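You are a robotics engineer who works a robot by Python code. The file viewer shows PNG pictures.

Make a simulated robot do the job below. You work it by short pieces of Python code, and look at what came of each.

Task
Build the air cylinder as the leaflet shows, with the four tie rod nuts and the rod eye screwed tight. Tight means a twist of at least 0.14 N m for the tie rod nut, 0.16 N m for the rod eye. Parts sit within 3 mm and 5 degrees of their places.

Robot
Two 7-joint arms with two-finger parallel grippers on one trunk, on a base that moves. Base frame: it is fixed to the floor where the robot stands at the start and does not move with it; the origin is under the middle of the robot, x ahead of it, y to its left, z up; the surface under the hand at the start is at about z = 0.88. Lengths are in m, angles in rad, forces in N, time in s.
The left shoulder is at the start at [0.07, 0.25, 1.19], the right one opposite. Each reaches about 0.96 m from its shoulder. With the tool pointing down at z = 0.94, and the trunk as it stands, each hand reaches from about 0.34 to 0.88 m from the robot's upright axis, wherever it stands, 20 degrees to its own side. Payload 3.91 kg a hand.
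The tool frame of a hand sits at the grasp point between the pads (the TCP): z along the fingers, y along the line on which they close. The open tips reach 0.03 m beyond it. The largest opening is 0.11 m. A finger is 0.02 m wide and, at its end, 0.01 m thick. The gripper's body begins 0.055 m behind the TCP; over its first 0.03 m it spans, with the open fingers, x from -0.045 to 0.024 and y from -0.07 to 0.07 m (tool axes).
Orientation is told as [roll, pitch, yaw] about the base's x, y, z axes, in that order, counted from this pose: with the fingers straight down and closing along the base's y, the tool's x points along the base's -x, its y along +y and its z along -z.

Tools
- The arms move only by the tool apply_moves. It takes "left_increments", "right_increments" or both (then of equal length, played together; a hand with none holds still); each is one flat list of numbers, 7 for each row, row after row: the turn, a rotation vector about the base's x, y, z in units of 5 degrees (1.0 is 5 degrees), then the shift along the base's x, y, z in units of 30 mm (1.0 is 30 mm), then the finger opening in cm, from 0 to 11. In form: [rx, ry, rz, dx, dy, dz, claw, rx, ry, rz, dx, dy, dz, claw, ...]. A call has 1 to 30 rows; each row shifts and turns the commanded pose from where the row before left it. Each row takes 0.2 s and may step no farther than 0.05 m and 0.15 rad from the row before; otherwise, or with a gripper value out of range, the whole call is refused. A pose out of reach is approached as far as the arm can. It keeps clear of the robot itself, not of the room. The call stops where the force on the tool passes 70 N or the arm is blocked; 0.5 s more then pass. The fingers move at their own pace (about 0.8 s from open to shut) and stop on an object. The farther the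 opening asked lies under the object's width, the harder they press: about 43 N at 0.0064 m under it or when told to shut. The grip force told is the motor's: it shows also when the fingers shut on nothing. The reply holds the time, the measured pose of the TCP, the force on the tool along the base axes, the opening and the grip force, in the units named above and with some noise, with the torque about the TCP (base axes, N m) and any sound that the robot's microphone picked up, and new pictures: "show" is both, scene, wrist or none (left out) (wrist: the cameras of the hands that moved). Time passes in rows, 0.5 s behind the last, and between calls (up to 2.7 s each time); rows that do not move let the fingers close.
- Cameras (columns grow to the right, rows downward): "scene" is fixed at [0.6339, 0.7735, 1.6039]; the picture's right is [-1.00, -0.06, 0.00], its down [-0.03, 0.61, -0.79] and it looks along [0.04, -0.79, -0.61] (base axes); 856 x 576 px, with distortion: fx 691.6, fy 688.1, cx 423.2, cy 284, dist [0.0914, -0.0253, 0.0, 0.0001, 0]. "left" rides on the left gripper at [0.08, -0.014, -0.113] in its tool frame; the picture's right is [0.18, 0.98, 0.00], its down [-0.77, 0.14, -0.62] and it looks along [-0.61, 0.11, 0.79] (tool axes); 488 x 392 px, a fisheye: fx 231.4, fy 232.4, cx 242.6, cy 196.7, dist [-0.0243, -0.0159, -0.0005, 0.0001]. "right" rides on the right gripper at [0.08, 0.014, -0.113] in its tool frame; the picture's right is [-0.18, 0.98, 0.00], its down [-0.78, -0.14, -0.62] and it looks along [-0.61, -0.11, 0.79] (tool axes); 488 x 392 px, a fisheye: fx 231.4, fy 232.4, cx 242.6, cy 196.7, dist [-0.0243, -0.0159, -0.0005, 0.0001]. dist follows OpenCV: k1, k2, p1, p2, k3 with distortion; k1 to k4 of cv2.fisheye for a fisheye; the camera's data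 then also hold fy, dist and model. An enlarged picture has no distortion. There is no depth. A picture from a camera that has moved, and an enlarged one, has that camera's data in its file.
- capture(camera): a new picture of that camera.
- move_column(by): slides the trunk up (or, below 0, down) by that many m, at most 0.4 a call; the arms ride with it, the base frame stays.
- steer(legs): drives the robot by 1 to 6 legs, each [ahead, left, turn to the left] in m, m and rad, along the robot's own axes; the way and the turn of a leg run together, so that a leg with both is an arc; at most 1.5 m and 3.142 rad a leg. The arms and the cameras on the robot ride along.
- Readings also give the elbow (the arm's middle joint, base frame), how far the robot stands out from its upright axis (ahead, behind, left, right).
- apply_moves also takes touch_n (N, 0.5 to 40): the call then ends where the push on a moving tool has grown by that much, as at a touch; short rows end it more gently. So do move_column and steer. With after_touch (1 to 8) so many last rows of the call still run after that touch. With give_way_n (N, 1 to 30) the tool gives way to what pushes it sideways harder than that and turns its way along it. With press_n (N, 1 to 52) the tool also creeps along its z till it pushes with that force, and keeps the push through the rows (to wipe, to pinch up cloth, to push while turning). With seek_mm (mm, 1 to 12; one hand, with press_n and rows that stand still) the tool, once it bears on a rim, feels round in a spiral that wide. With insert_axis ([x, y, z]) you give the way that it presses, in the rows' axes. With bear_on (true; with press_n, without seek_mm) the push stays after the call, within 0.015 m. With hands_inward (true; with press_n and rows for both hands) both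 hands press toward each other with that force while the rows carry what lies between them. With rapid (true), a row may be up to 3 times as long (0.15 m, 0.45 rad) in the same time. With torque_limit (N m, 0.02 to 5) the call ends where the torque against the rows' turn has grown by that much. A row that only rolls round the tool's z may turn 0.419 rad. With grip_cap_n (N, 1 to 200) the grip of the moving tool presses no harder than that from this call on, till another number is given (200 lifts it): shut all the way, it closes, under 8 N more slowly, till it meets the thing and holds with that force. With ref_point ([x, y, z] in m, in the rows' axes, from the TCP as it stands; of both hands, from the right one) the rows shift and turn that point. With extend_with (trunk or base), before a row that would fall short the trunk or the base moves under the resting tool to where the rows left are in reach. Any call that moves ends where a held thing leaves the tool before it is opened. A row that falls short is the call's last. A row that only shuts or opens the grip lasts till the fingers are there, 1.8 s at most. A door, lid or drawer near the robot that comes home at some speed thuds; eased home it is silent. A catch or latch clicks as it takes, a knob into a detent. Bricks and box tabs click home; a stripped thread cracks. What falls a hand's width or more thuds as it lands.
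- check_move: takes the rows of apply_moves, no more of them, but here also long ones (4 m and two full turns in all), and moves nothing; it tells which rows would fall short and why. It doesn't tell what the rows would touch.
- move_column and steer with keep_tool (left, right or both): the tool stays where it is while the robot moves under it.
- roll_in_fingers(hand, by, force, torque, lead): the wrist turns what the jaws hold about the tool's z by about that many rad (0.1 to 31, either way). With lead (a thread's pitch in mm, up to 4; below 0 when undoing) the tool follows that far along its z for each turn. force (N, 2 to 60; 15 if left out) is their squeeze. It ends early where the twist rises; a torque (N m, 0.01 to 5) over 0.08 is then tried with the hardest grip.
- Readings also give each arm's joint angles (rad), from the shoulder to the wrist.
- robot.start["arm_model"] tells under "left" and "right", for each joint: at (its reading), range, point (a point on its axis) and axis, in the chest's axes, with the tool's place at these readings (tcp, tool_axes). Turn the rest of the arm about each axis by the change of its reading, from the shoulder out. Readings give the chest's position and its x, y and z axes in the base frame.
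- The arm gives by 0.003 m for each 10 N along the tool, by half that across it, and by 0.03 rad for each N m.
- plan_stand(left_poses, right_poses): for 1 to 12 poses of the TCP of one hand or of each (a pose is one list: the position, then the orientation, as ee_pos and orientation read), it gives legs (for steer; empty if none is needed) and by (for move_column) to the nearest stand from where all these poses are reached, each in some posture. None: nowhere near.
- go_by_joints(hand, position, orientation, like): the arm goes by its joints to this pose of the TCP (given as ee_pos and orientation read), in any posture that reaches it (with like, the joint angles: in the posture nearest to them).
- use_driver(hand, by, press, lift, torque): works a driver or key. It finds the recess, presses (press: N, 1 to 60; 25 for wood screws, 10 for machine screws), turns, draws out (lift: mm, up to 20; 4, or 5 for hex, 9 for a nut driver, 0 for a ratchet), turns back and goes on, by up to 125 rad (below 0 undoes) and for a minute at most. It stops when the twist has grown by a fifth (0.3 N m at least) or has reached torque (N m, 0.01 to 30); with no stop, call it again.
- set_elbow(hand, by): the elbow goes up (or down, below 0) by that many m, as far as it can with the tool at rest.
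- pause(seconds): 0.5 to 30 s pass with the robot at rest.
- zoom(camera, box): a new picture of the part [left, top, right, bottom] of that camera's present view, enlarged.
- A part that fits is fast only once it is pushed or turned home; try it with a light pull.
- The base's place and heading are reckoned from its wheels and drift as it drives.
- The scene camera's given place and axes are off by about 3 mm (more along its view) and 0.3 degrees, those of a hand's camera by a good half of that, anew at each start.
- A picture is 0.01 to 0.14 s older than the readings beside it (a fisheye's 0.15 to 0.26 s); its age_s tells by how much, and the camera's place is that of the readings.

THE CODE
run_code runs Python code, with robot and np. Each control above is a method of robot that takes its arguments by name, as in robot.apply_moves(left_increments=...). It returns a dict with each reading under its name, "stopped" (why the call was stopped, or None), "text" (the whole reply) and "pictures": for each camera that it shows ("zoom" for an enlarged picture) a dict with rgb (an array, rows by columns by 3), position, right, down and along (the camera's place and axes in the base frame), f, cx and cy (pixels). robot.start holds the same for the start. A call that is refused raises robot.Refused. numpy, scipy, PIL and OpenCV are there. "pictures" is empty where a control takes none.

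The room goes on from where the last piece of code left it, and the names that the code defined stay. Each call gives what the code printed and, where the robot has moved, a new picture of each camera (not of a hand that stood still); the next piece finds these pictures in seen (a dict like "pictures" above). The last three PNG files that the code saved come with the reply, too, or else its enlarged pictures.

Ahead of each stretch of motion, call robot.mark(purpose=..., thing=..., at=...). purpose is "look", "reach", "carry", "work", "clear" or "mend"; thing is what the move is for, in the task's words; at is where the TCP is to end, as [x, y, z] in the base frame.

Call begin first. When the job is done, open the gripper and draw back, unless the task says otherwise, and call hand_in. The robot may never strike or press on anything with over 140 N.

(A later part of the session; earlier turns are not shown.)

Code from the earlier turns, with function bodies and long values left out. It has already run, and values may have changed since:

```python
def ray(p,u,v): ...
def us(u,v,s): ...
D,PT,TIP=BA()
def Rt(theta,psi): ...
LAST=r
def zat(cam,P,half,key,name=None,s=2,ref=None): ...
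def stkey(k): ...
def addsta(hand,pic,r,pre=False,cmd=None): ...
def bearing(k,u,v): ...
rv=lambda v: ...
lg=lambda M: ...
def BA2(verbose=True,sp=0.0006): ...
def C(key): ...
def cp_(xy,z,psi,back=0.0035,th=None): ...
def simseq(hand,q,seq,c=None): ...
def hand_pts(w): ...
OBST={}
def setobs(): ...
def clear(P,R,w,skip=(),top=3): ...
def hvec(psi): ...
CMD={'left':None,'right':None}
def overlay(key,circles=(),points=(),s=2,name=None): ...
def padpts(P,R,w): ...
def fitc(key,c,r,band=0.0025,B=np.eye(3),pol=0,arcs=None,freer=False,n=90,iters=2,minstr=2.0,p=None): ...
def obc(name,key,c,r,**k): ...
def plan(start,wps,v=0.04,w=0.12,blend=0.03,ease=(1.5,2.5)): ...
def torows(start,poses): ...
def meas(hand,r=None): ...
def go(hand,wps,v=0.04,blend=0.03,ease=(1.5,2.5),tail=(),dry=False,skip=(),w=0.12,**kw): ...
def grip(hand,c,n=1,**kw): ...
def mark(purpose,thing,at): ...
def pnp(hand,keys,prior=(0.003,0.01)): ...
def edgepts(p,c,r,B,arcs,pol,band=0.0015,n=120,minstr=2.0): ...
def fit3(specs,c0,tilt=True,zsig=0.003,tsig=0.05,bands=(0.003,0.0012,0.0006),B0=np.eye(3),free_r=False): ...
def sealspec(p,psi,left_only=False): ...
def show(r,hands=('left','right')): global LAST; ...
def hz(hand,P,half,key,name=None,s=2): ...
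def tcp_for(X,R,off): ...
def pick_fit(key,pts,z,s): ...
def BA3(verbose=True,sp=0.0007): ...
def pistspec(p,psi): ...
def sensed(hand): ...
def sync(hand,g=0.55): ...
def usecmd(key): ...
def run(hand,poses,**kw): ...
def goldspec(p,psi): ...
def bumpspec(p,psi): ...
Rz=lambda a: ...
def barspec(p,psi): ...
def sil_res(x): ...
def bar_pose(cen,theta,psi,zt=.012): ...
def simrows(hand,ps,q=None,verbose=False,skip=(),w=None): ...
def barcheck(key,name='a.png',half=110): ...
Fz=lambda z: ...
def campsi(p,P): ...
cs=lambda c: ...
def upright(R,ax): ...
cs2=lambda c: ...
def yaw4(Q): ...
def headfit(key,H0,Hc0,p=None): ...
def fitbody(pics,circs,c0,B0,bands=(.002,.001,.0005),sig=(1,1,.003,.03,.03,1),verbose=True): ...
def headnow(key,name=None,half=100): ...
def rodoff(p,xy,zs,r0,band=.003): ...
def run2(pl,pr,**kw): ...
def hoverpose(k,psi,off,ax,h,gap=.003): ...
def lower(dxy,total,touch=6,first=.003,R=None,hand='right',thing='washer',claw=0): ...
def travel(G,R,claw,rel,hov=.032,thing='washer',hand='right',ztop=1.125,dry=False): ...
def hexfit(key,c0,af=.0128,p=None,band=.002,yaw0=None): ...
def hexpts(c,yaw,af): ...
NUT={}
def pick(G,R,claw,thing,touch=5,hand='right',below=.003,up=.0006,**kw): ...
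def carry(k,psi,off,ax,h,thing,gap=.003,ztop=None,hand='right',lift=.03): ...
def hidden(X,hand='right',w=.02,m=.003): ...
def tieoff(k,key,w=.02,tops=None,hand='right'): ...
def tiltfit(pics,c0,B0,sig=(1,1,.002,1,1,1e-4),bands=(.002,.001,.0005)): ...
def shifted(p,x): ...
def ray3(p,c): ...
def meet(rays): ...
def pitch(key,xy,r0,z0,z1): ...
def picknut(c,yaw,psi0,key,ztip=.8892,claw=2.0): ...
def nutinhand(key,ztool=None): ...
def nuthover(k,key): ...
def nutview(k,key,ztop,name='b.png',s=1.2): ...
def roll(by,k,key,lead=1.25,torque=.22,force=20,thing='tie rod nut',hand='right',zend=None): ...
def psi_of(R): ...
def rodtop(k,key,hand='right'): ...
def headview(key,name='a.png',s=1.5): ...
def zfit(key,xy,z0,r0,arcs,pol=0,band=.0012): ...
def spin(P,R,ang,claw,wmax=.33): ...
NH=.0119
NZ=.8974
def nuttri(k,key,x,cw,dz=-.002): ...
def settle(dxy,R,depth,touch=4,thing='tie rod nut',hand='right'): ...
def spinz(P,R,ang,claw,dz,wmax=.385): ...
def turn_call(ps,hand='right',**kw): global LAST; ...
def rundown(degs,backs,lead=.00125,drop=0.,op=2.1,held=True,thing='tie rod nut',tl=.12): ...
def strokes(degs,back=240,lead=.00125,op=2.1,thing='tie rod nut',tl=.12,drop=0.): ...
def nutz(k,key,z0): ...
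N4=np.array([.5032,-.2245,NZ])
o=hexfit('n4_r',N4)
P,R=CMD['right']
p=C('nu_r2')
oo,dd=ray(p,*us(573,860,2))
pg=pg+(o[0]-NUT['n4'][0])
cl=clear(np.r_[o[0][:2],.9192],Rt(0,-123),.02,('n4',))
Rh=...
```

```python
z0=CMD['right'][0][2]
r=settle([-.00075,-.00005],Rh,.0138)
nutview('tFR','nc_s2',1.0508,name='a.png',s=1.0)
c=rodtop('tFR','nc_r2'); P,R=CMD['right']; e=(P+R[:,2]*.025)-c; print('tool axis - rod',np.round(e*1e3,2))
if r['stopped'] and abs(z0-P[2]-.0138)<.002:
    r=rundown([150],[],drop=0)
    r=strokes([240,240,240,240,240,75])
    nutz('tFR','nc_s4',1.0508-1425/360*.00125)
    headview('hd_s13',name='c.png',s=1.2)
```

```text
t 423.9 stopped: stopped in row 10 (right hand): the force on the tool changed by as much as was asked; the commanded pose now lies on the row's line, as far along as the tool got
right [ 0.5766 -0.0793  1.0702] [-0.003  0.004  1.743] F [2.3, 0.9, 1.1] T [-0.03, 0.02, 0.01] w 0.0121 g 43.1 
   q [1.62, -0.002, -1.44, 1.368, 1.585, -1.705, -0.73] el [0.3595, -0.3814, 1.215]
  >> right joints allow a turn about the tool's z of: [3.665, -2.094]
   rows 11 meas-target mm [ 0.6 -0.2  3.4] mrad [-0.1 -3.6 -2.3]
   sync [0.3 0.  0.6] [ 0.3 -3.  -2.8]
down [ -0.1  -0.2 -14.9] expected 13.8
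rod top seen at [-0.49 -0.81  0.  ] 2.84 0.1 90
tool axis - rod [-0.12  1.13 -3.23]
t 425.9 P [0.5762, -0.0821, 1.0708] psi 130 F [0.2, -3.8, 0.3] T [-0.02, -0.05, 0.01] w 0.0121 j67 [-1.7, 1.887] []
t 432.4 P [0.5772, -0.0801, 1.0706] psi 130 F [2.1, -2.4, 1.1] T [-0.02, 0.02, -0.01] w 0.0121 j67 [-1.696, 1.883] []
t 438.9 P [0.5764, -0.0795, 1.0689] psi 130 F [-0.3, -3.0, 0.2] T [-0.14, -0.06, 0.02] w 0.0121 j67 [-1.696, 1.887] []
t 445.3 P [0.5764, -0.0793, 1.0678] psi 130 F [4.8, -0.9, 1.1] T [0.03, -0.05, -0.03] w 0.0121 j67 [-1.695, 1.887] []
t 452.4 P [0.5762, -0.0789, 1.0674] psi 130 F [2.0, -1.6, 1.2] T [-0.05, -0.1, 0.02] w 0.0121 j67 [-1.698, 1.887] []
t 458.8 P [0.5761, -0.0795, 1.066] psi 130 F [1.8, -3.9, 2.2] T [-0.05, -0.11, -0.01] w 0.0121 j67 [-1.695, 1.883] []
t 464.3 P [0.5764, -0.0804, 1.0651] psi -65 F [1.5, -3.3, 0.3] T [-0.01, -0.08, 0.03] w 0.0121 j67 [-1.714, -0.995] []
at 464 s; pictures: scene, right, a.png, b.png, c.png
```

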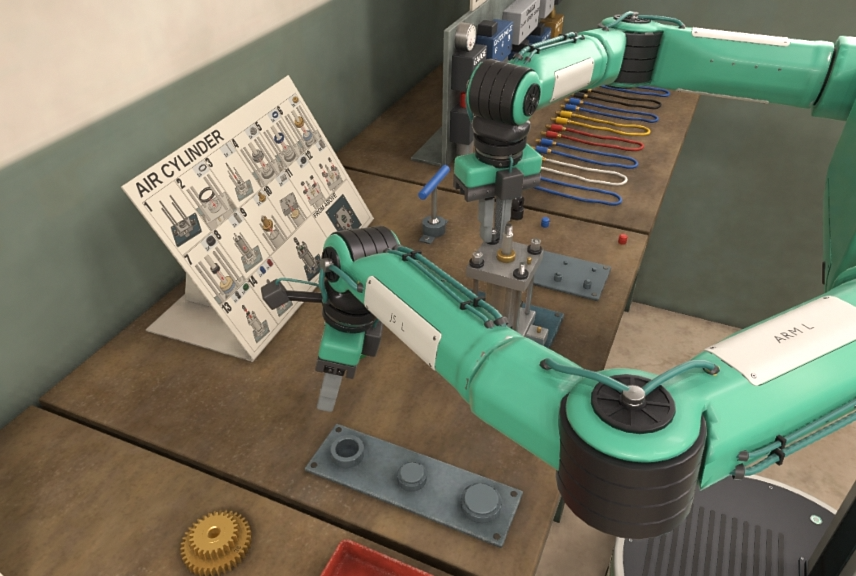

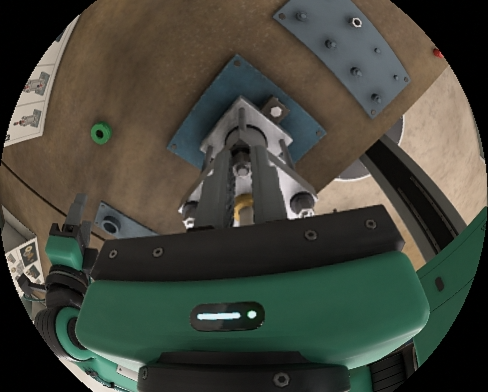

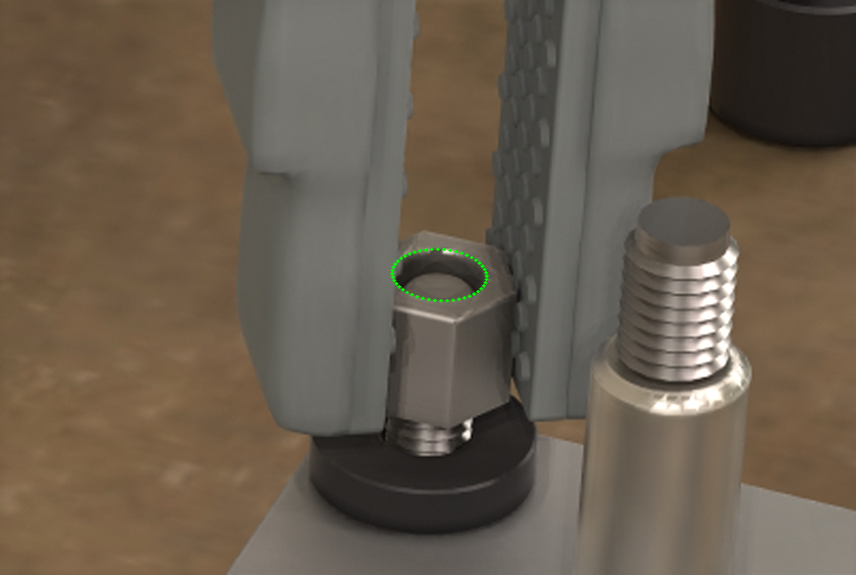

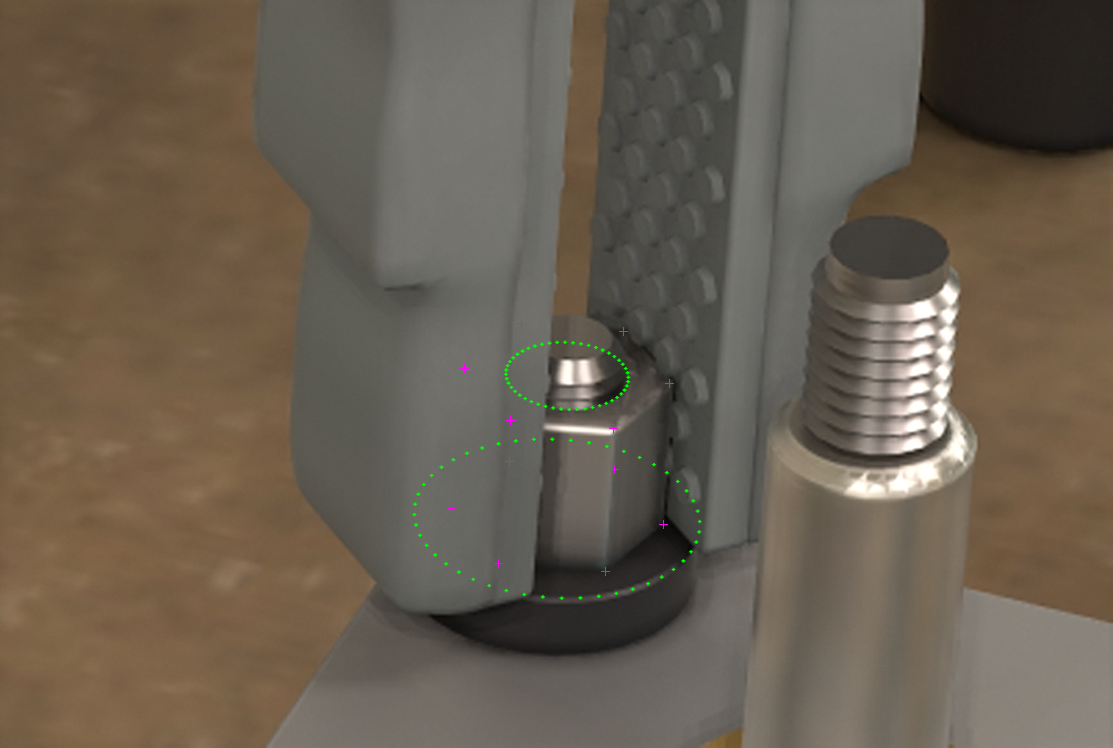

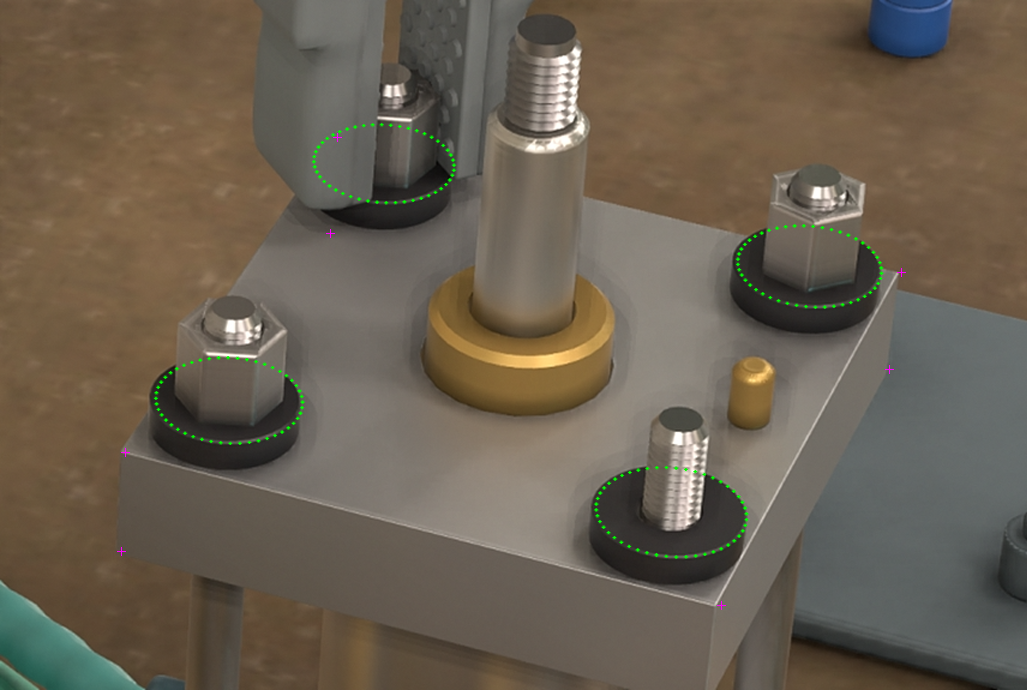

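```python
OBST['tFR']=(*PT['tFR'][:2],.0075,1.0494)
N3=np.array([.4828,-.2440,NZ])
r=travel(np.r_[N3[:2],.920],Rt(0,-81.7),2.4,2.1,hov=.028,ztop=1.11,thing='tie rod nut')
hz('right',N3,35,'n3_r'); o=hexfit('n3_r',N3); print(o,(o[0]-N3)*1e3)
overlay('n3_r',points=hexpts(*o[:3]),circles=[(o[0],.0043)],name='c.png',s=1.0)
if o[3]>.8:
    r,psi,offN,axN=picknut(o[0],o[1],-81.7,'n3_r2',ztip=.8892)
    offN=nutinhand('n3_r2'); OBST.pop('n3')
    if abs(r['right_grip_width']-.012)<.001:
        r,Rh=carry('tNL',psi,offN,axN,NH,'tie rod nut',gap=.003,ztop=1.135)
        x,cw=nuthover('tNL','nd'); X=nuttri('tNL','nd',x,cw)
```

```text
rows 11 max err 0.0001 max step 0.11 min|j6| 1.59 arm (140, 'headon', 10) hand ((19.4, 'tips', 'n3'), 10) end [ 1.4   0.47 -1.51  1.81  1.42 -1.59 -0.74] [ 0.26 -0.54  1.13]
t 467.6 stopped: None
right [ 0.4802 -0.2439  0.9484] [ 0.002 -0.004  1.716] F [-0.2, -0.1, 0.7] T [0.0, 0.03, 0.01] w 0.0239 g 0.0 
   q [1.422, 0.48, -1.518, 1.831, 1.438, -1.585, -0.731] el [0.2557, -0.5413, 1.1357]
  >> right joints allow a turn about the tool's z of: [3.84, -2.269]
   rows 14 meas-target mm [-2.6  0.1  0.4] mrad [3.7 2.6 0.3]
   sync [-2.2  0.7 -0.6] [2.7 2.9 1.6]
(array([ 0.4824, -0.2462,  0.8974]), np.float64(8.65166962886484), np.float64(0.012443173961839452), np.float64(0.8891137416084314)) [-0.4284 -2.1507  0.    ]
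t 469.6 stopped: None
right [ 0.4823 -0.247   0.9192] [ 0.002 -0.004  1.723] F [-0.3, 1.4, -0.6] T [0.0, 0.0, 0.02] w 0.0118 g 42.6 
   q [1.382, 0.48, -1.541, 1.812, 1.396, -1.553, -0.752] el [0.2516, -0.5395, 1.1239]
  >> right joints allow a turn about the tool's z of: [3.84, -2.269]
   rows 7 meas-target mm [-0.1 -0.8  0. ] mrad [3.7 2.6 1.2]
   sync [ 0.6 -0.6 -0.2] [2.3 4.  1. ]
psi -81.34833037113516 in hand [-0.45  0.41 21.71] (np.float64(10.182799997017089), np.float64(0.012706135848260634), np.float64(0.45788045436873426))
hole in hand [-0.68  0.03 21.71] 4.32 0.05 90
rows 17 max err 0.0002 max step 0.10 min|j6| 1.64 arm (130, 'rod', 16) hand ((8.6, 'tips', 'tNL'), 16) end [ 1.64 -0.15 -1.43  1.35  1.61 -1.71 -0.58] [ 0.37 -0.32  1.22]
t 474.1 stopped: None
right [0.5415 0.0012 1.0845] [-0.001  0.     1.724] F [-0.2, -0.8, -0.2] T [0.0, -0.01, -0.01] w 0.0118 g 43.3 
   q [1.691, -0.134, -1.475, 1.37, 1.669, -1.67, -0.569] el [0.3725, -0.3271, 1.2378]
  >> right joints allow a turn about the tool's z of: [3.665, -2.269]
   rows 20 meas-target mm [ 0.5 -1.2 -0.9] mrad [-1.1 -3.2  2.2]
   sync [ 0.5 -0.6  0. ] [-0.7 -2.1  2.4]
tFL [-1.16  0.49] 3.05 0.089 89
tFR [-1.01  0.57] 3.16 0.104 90
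tNR [-1.11  0.57] 2.81 0.15 90
rod [-1.29  0.  ] 4.28 0.084 90
fixture offset mm [-1.08  0.56 -0.07]
nut-rod (hand cam) [ 1.36 -0.87 14.96]
nut top - rod top [ 1.19 -0.6  14.55] [0.17, 0.17] r 4.3 4.24
at 474 s; pictures: scene, right, t.png, a.png, b.png
```

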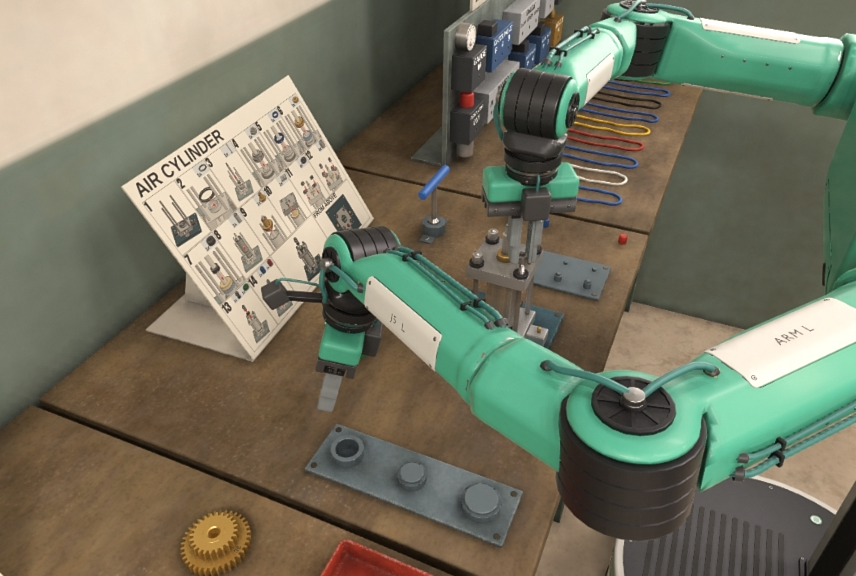

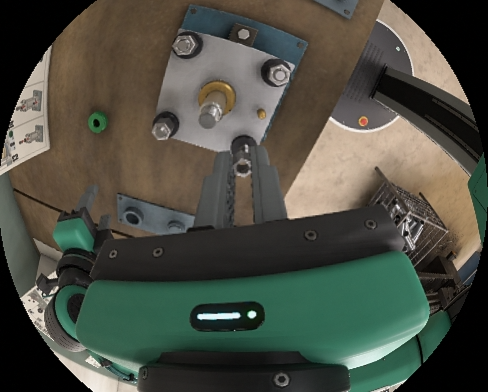

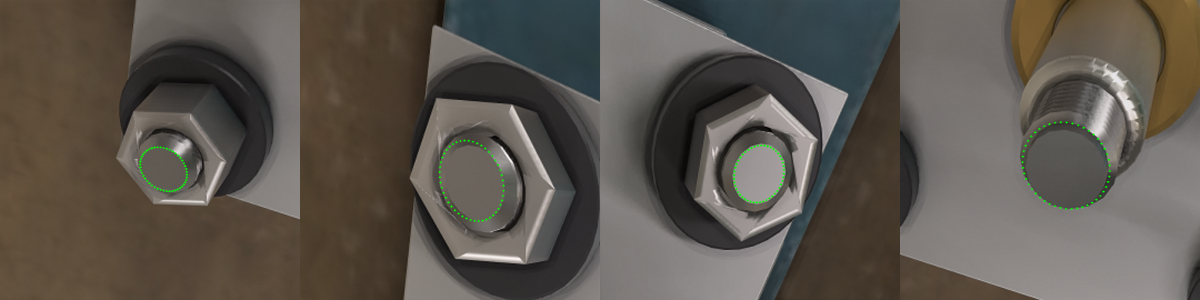

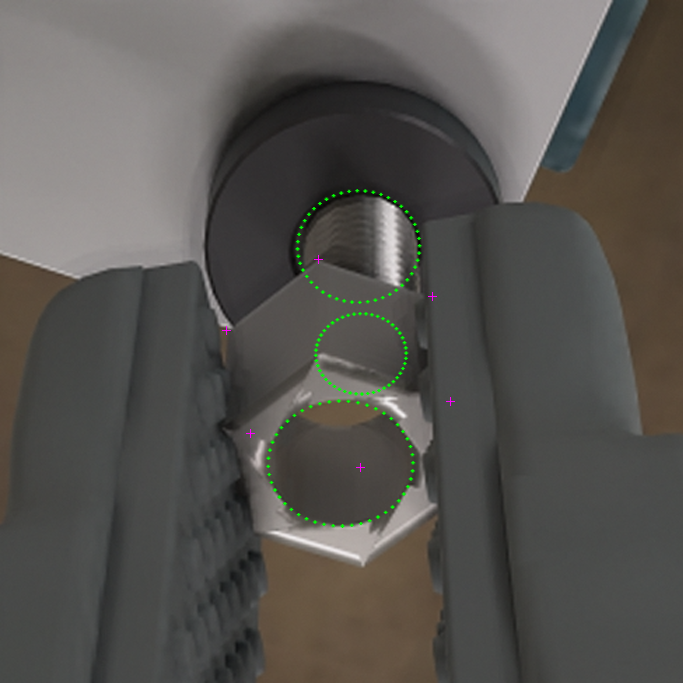

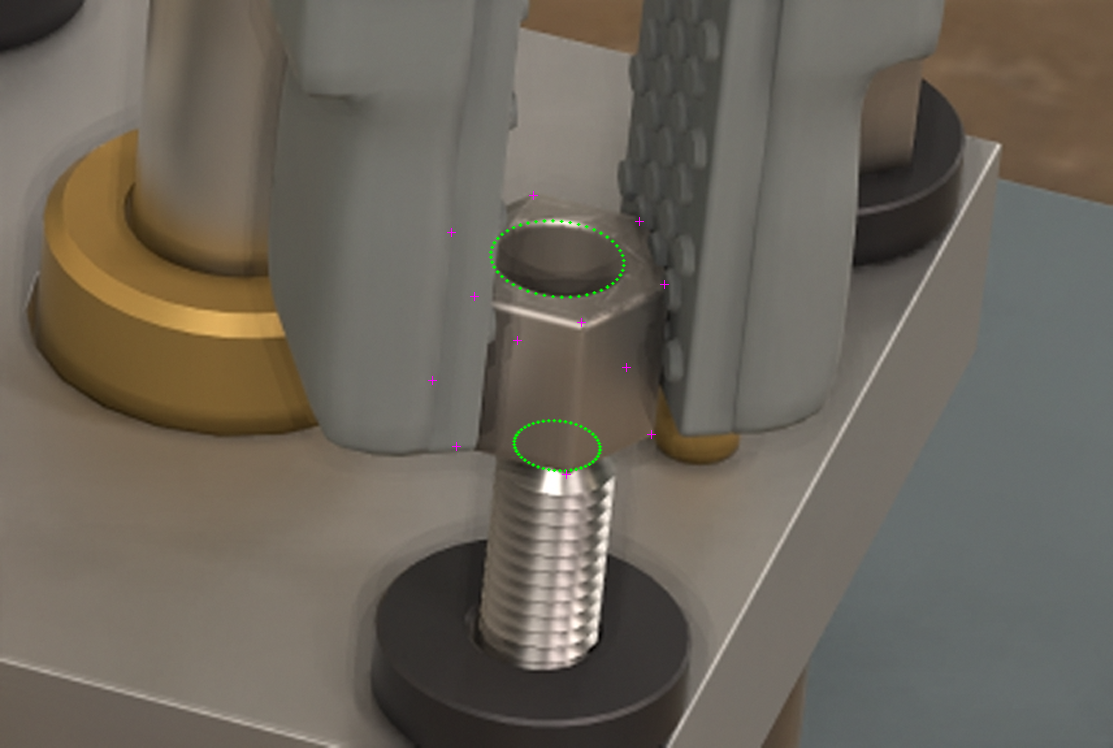

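```python
z0=CMD['right'][0][2]
r=settle([-.00115,.00065],Rh,.0126)
nutview('tNL','nd_s2',1.0508,name='a.png',s=1.0)
c=rodtop('tNL','nd_r2'); P,R=CMD['right']; e=(P+R[:,2]*.025)-c; print('tool axis - rod',np.round(e*1e3,2))
if r['stopped'] and abs(z0-P[2]-.0126)<.002:
    r=rundown([150],[],drop=0)
    r=strokes([240,240,240,240,240,75])
    nutz('tNL','nd_s4',1.0508-1425/360*.00125)
    headview('hd_s14',name='c.png',s=1.2)
```

```text
t 476.5 stopped: stopped in row 10 (right hand): the force on the tool changed by as much as was asked; the commanded pose now lies on the row's line, as far along as the tool got
right [0.5401 0.0025 1.0733] [0.003 0.004 1.726] F [-1.9, -2.8, -0.3] T [-0.01, 0.02, -0.04] w 0.0118 g 43.3 
   q [1.674, -0.138, -1.487, 1.375, 1.656, -1.662, -0.564] el [0.3696, -0.3272, 1.2302]
  >> right joints allow a turn about the tool's z of: [3.84, -2.443]
   rows 11 meas-target mm [ 0.  -0.3  5. ] mrad [-5.7  0.1  4.2]
   sync [ 0.5 -0.3 -0.6] [-6.3  1.5  2.3]
down [ -1.1   0.4 -12.1] expected 12.6
rod top seen at [-0.63  0.24  0.  ] 2.93 0.05 90
tool axis - rod [ 0.11 -0.83 -0.82]
t 478.6 P [0.5391, 0.0042, 1.0726] psi 128 F [-2.3, -2.0, 1.0] T [0.03, 0.15, 0.0] w 0.0118 j67 [-1.593, 2.053] []
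t 485.0 P [0.5394, 0.0039, 1.0721] psi 128 F [-1.9, -2.1, 0.0] T [0.02, -0.03, 0.01] w 0.0118 j67 [-1.6, 2.053] []
t 491.5 P [0.5399, 0.0035, 1.0704] psi 129 F [-2.4, -1.9, 2.1] T [0.01, -0.05, 0.04] w 0.0118 j67 [-1.597, 2.049] []
t 498.9 P [0.5402, 0.0041, 1.069] psi 129 F [-1.6, 1.4, 0.3] T [-0.05, -0.01, -0.02] w 0.0118 j67 [-1.604, 2.056] []
t 505.5 P [0.5396, 0.0027, 1.0673] psi 129 F [-1.7, 1.7, -0.7] T [-0.04, 0.17, 0.0] w 0.0118 j67 [-1.602, 2.053] []
t 512.0 P [0.5404, 0.0033, 1.0681] psi 129 F [-2.6, 1.3, 0.1] T [0.0, 0.14, -0.04] w 0.0118 j67 [-1.602, 2.056] []
t 517.1 P [0.5403, 0.0026, 1.0678] psi -66 F [0.4, -1.9, 1.3] T [0.04, -0.06, 0.05] w 0.0118 j67 [-1.662, -0.824] []
at 517 s; pictures: scene, right, a.png, b.png, c.png
```

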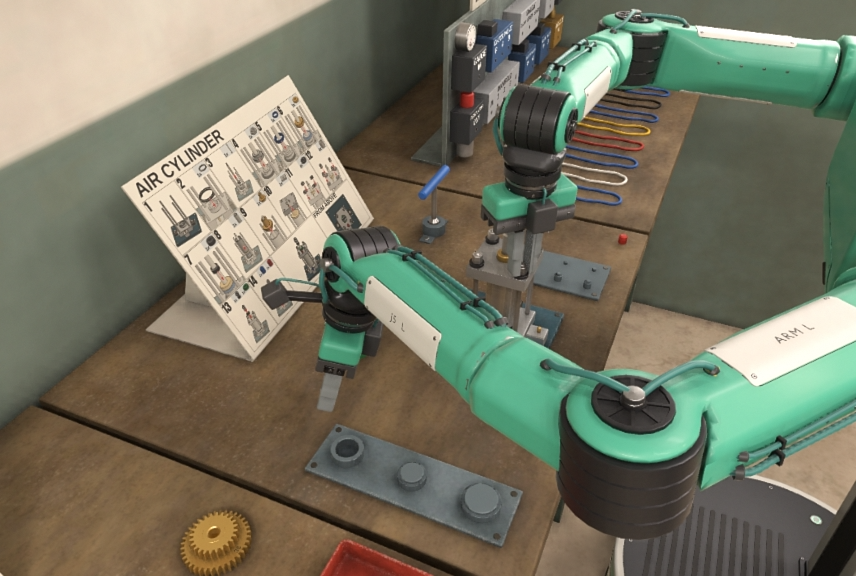

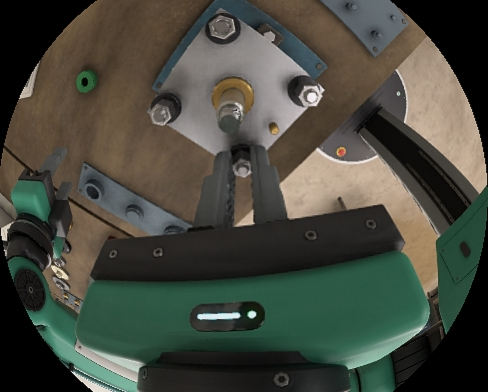

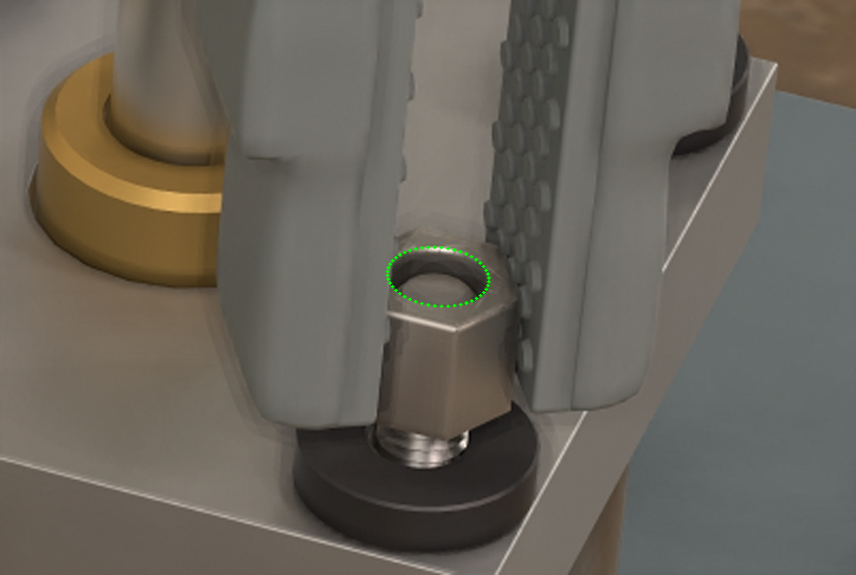

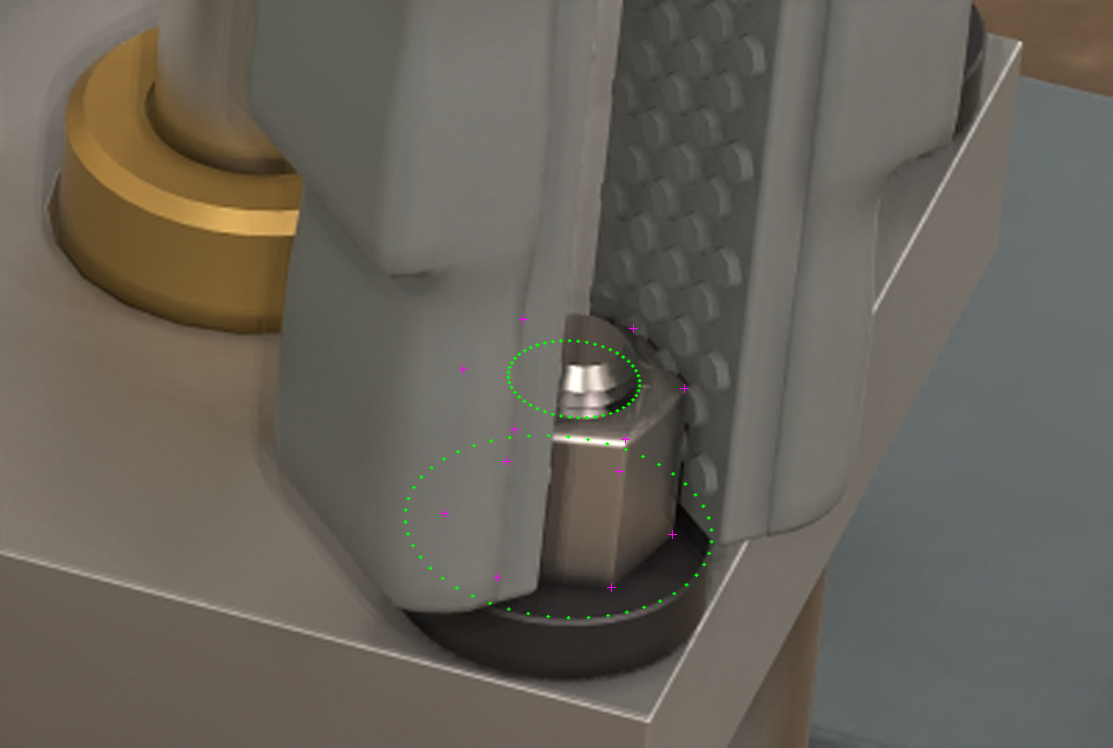

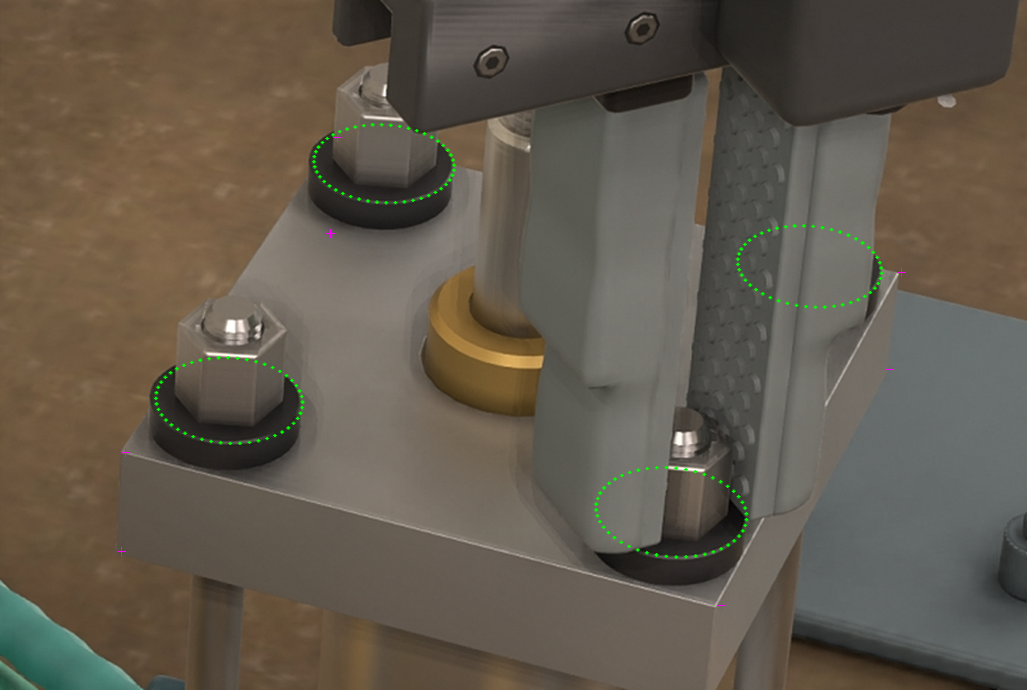

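```python
def tighten(ang,tl,step=.1,lead=.00125,thing='tie rod nut'):
    P,R=CMD['right']; p0=psi_of(R); mark('work',thing,P); n=min(30,int(np.ceil(ang/step)))
    ps=[(P+[0,0,-ang*i/n/2/np.pi*lead],Rz(-np.degrees(ang*i/n))@R,0) for i in range(1,n+1)]
    r=turn_call(ps,torque_limit=tl); d=(p0-psi_of(meas('right')[1])+20)%360-20
    if r['stopped']: CMD['right']=(P-[0,0,d/360*lead],CMD['right'][1])
    print('turned deg %.0f'%d); return r
r=tighten(2.9,.12)
headview('hd_s15',name='c.png',s=1.2)
```

```text
STOP stopped in row 5 (right hand): the torque grew by the amount asked; the commanded pose is now the measured one
t 519.2 P [0.5402, 0.0027, 1.0677] psi -88 F [-1.7, 0.7, 0.1] T [0.02, -0.07, -0.06] w 0.0118 j67 [-1.67, -0.447] ['stopped in row 5 (right hand): the torque grew by the amount asked; the commanded pose is now the measured one']
turned deg 22
at 519 s; pictures: scene, right, c.png
```

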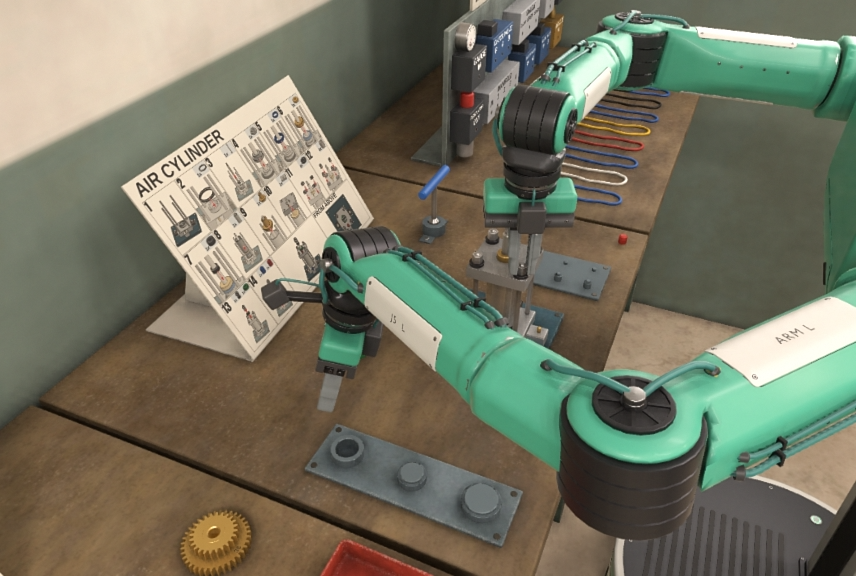

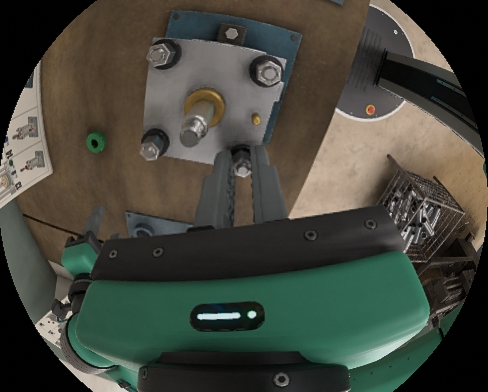

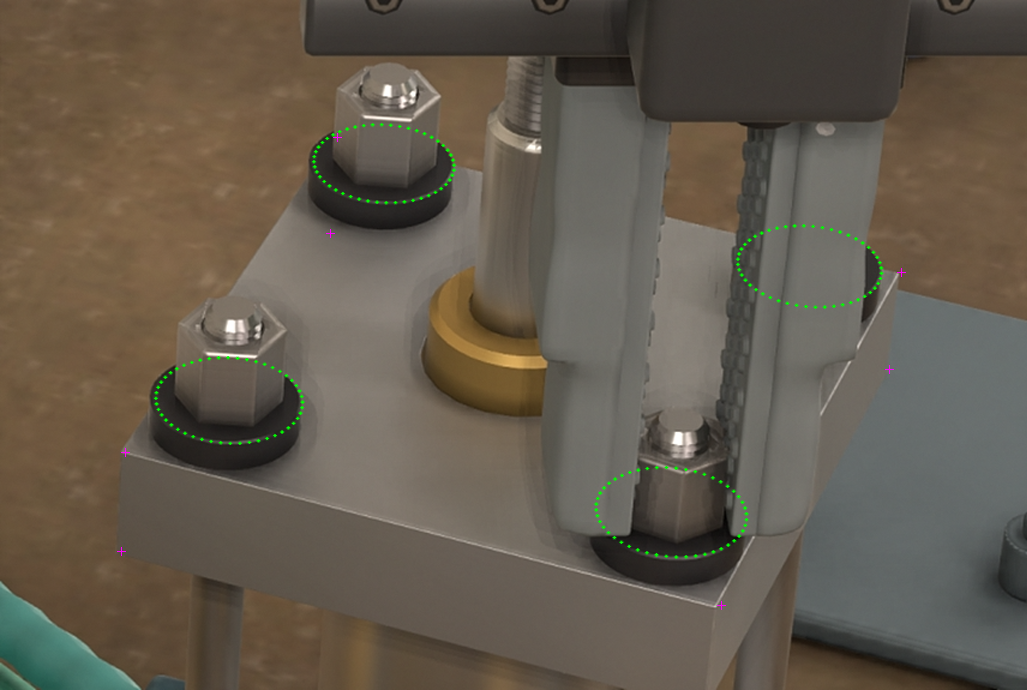

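```python
def tq(n=3):
    T=[]
    for i in range(n): rr=robot.pause(seconds=.5); T.append(rr['right_torque'][2])
    global LAST; LAST=rr
    print('Tz',T,'w',rr['right_grip_width'],'psi %.1f'%psi_of(meas('right',rr)[1]),[k for k in rr if 'mean' in k]); return rr
r=tighten(1.05,.2,step=.035)
rr=tq(2)
hz('right',PT['tNL']-[0,0,.005],24,'nd_r5','a.png',1.3)
```

```text
STOP stopped in row 5 (right hand): the torque grew by the amount asked; the commanded pose is now the measured one
t 521.5 P [0.5401, 0.0026, 1.0677] psi -96 F [0.6, 1.7, 0.6] T [0.07, 0.01, 0.03] w 0.0118 j67 [-1.669, -0.309] ['stopped in row 5 (right hand): the torque grew by the amount asked; the commanded pose is now the measured one']
turned deg 8
Tz [-0.01, -0.05] w 0.0118 psi -95.6 ['left_mean force', 'right_mean force']
at 523 s; pictures: scene, right, a.png
```

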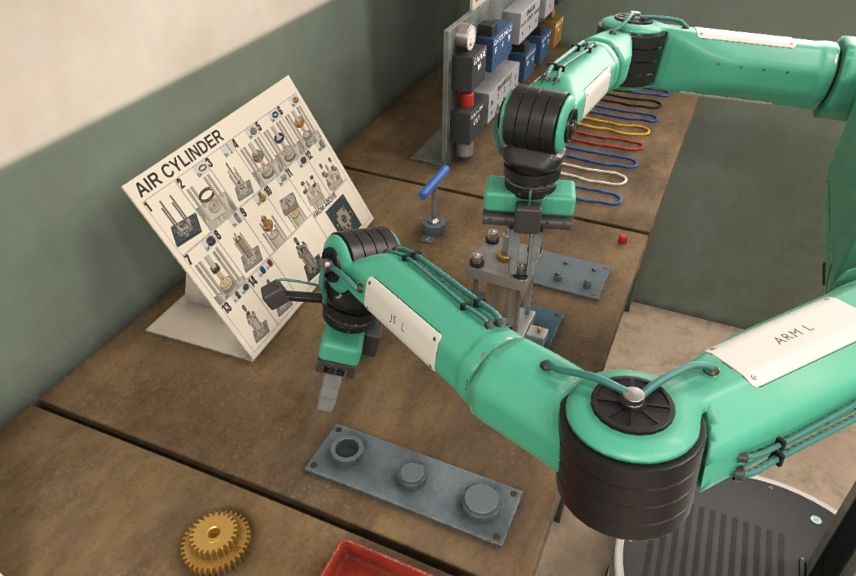

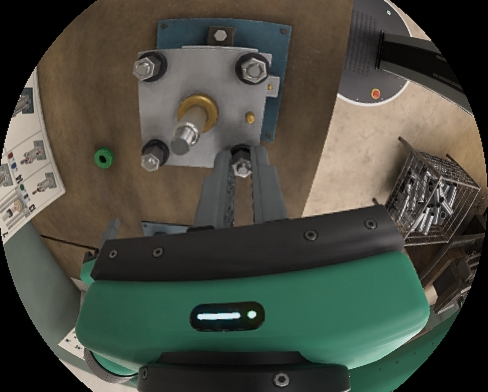

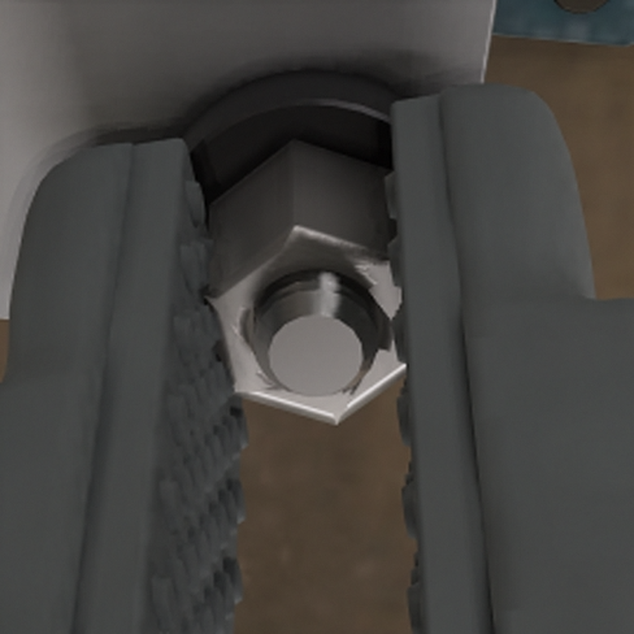

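```python
OBST['tNL']=(*PT['tNL'][:2],.0075,1.0494)
NPSI={'tNL':psi_of(CMD['right'][1]),'tFR':-65.0,'tFL':-63.8,'tNR':-38.4}; ZG=1.0672
def tonut(k,over=True):
    P,R0_=CMD['right']; ps_=NPSI[k]
    while ps_<-100: ps_+=60
    R=Rt(0,ps_); G=np.r_[PT[k][:2],ZG]; zt=1.126 if over else 1.092
    wps=[(np.r_[P[:2],zt],R0_,2.1,.025),(np.r_[G[:2],zt],R,2.1,.025),(G,R,2.1,.014)]
    ps=[(P,R0_,2.1)]+plan((P,R0_,2.1),wps,blend=.016 if over else .008,ease=(1.5,2.5))
    cl=min((clear(p_,R_,.021,('wa'+k,),1)[0],i) for i,(p_,R_,c) in enumerate(ps) if p_[2]>1.078); print('clear',cl); assert cl[0][0]>2
    mark('reach','tie rod nut',G); r=run('right',ps)
    c=rodtop(k,'tn_'+k); P,R=CMD['right']
    hz('right',PT[k]-[0,0,.003],24,'tnh_'+k); o=hexfit('tnh_'+k,np.r_[c[:2],1.0457],band=.0008,yaw0=(ps_+90)%60); dy=(o[1]-ps_-90+30)%60-30; print('hex yaw off %.1f'%dy,round(o[3],2))
    overlay('tnh_'+k,points=hexpts(*o[:3]),circles=[(c,.0029)],name='a.png',s=1.1)
    R=Rt(0,ps_+(dy if o[3]>.5 else 0)); G=np.r_[(c[:2]+o[0][:2])/2 if o[3]>.5 else c[:2],ZG]
    r=turn_call([(G,R,0),(G,R,0)]); return r
r=tonut('tFR')
r=tighten(1.2,.22,step=.04); NPSI['tFR']=psi_of(CMD['right'][1])
headview('hd_s16',name='c.png',s=1.2)
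```

```text
clear ((10.9, 'tips', 'tFR'), 10)
t 525.9 stopped: None
right [ 0.5755 -0.0795  1.0668] [ 0.008 -0.005  2.01 ] F [0.7, 0.1, 0.5] T [0.0, 0.02, 0.02] w 0.0209 g 0.2 
   q [1.611, -0.003, -1.44, 1.361, 1.587, -1.707, -1.002] el [0.3592, -0.3788, 1.2095]
  >> right joints allow a turn about the tool's z of: [4.014, -1.92]
   rows 14 meas-target mm [-1.3  0.  -0.4] mrad [1.1 9.4 2.9]
   sync [-0.9 -0.4 -0.9] [1.6 9.2 2.2]
rod top seen at [ 0.12 -0.43  0.  ] 2.99 0.05 90
hex yaw off 0.6 0.71
t 526.6 P [0.5756, -0.0796, 1.0668] psi -64 F [-2.8, 0.2, 0.0] T [0.06, -0.01, -0.06] w 0.012 j67 [-1.688, -1.009] []
STOP stopped in row 10 (right hand): the torque grew by the amount asked; the commanded pose is now the measured one
t 530.7 P [0.5758, -0.0797, 1.0668] psi -84 F [0.5, 2.8, -0.5] T [0.06, -0.12, -0.11] w 0.012 j67 [-1.693, -0.661] ['stopped in row 10 (right hand): the torque grew by the amount asked; the commanded pose is now the measured one']
turned deg 20
at 531 s; pictures: scene, right, a.png, c.png
```

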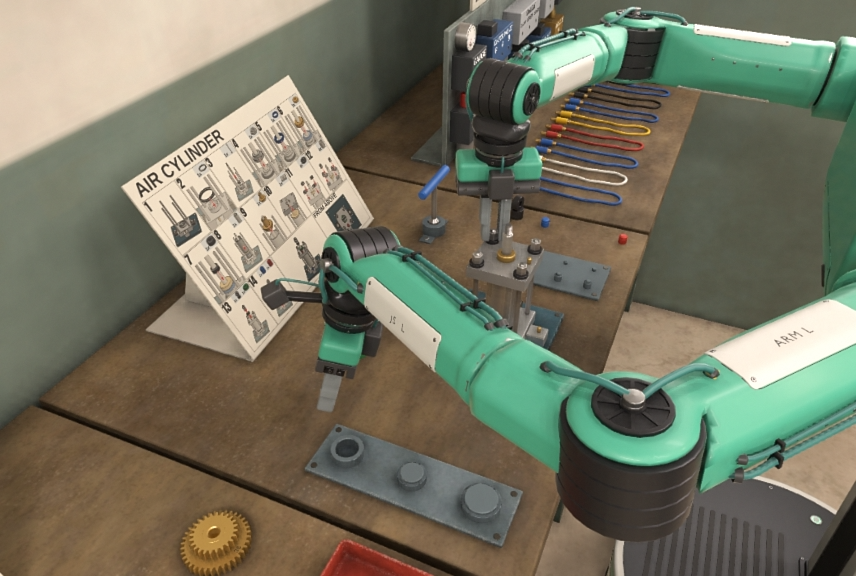

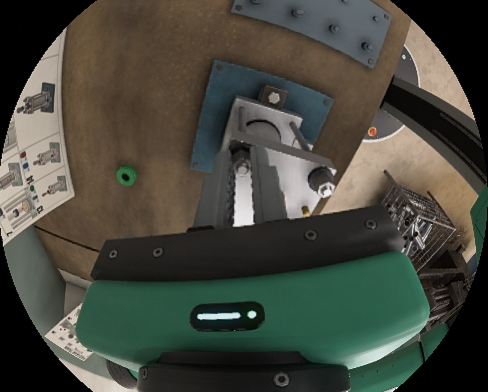

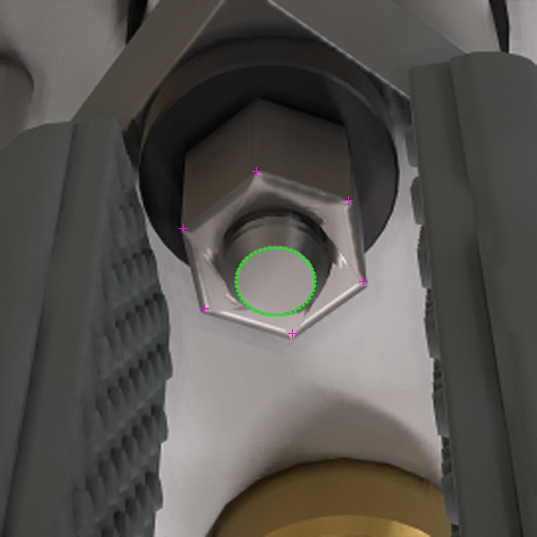

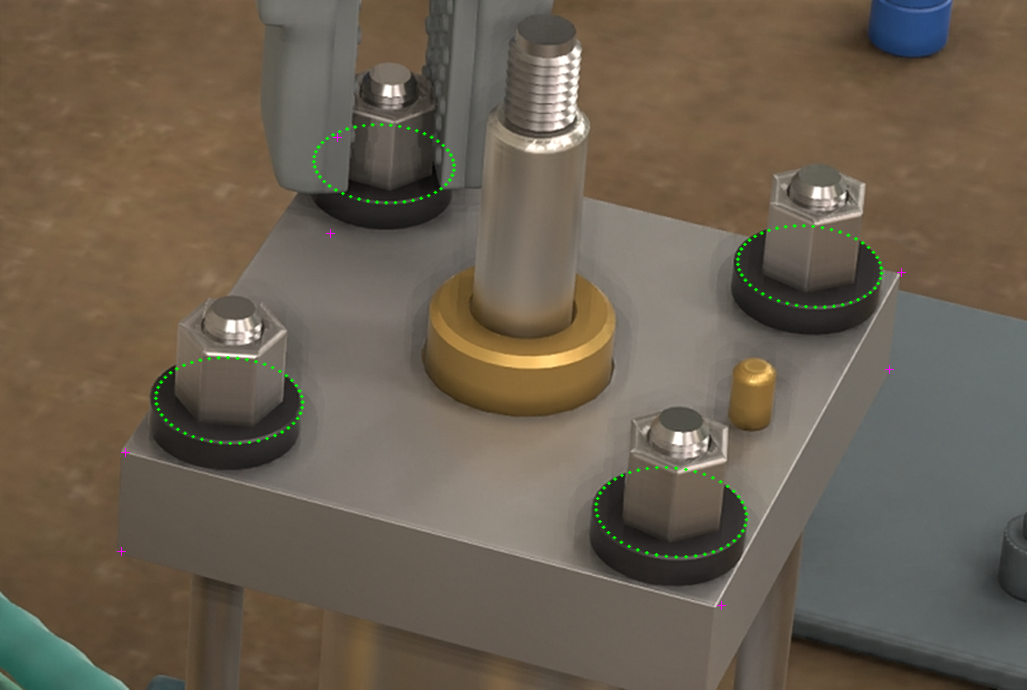

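```python
def nudge(step=.04,goal=.21,nmax=8,thing='tie rod nut',lead=.00125):
    P,R=CMD['right']; mark('work',thing,P); p0=psi_of(R); out=[]
    for i in range(nmax):
        P,R=CMD['right']; P=P-[0,0,step/2/np.pi*lead]
        r=turn_call([(P,Rz(-np.degrees(step)/2)@R,0),(P,Rz(-np.degrees(step))@R,0)]); out.append(r['right_torque'][2])
        if abs(out[-1])>=goal: break
    print('Tz',out,'turned %.1f'%((p0-psi_of(CMD['right'][1]))%360)); return r
r=nudge(nmax=5)
hz('right',PT['tFR']-[0,0,.005],24,'nc_r5','a.png',1.3)
```

```text
t 531.4 P [0.5758, -0.0796, 1.0668] psi -86 F [1.8, 1.0, -0.3] T [-0.07, -0.09, 0.23] w 0.012 j67 [-1.695, -0.634] []
Tz [0.23] turned 2.3
at 531 s; pictures: scene, a.png
```

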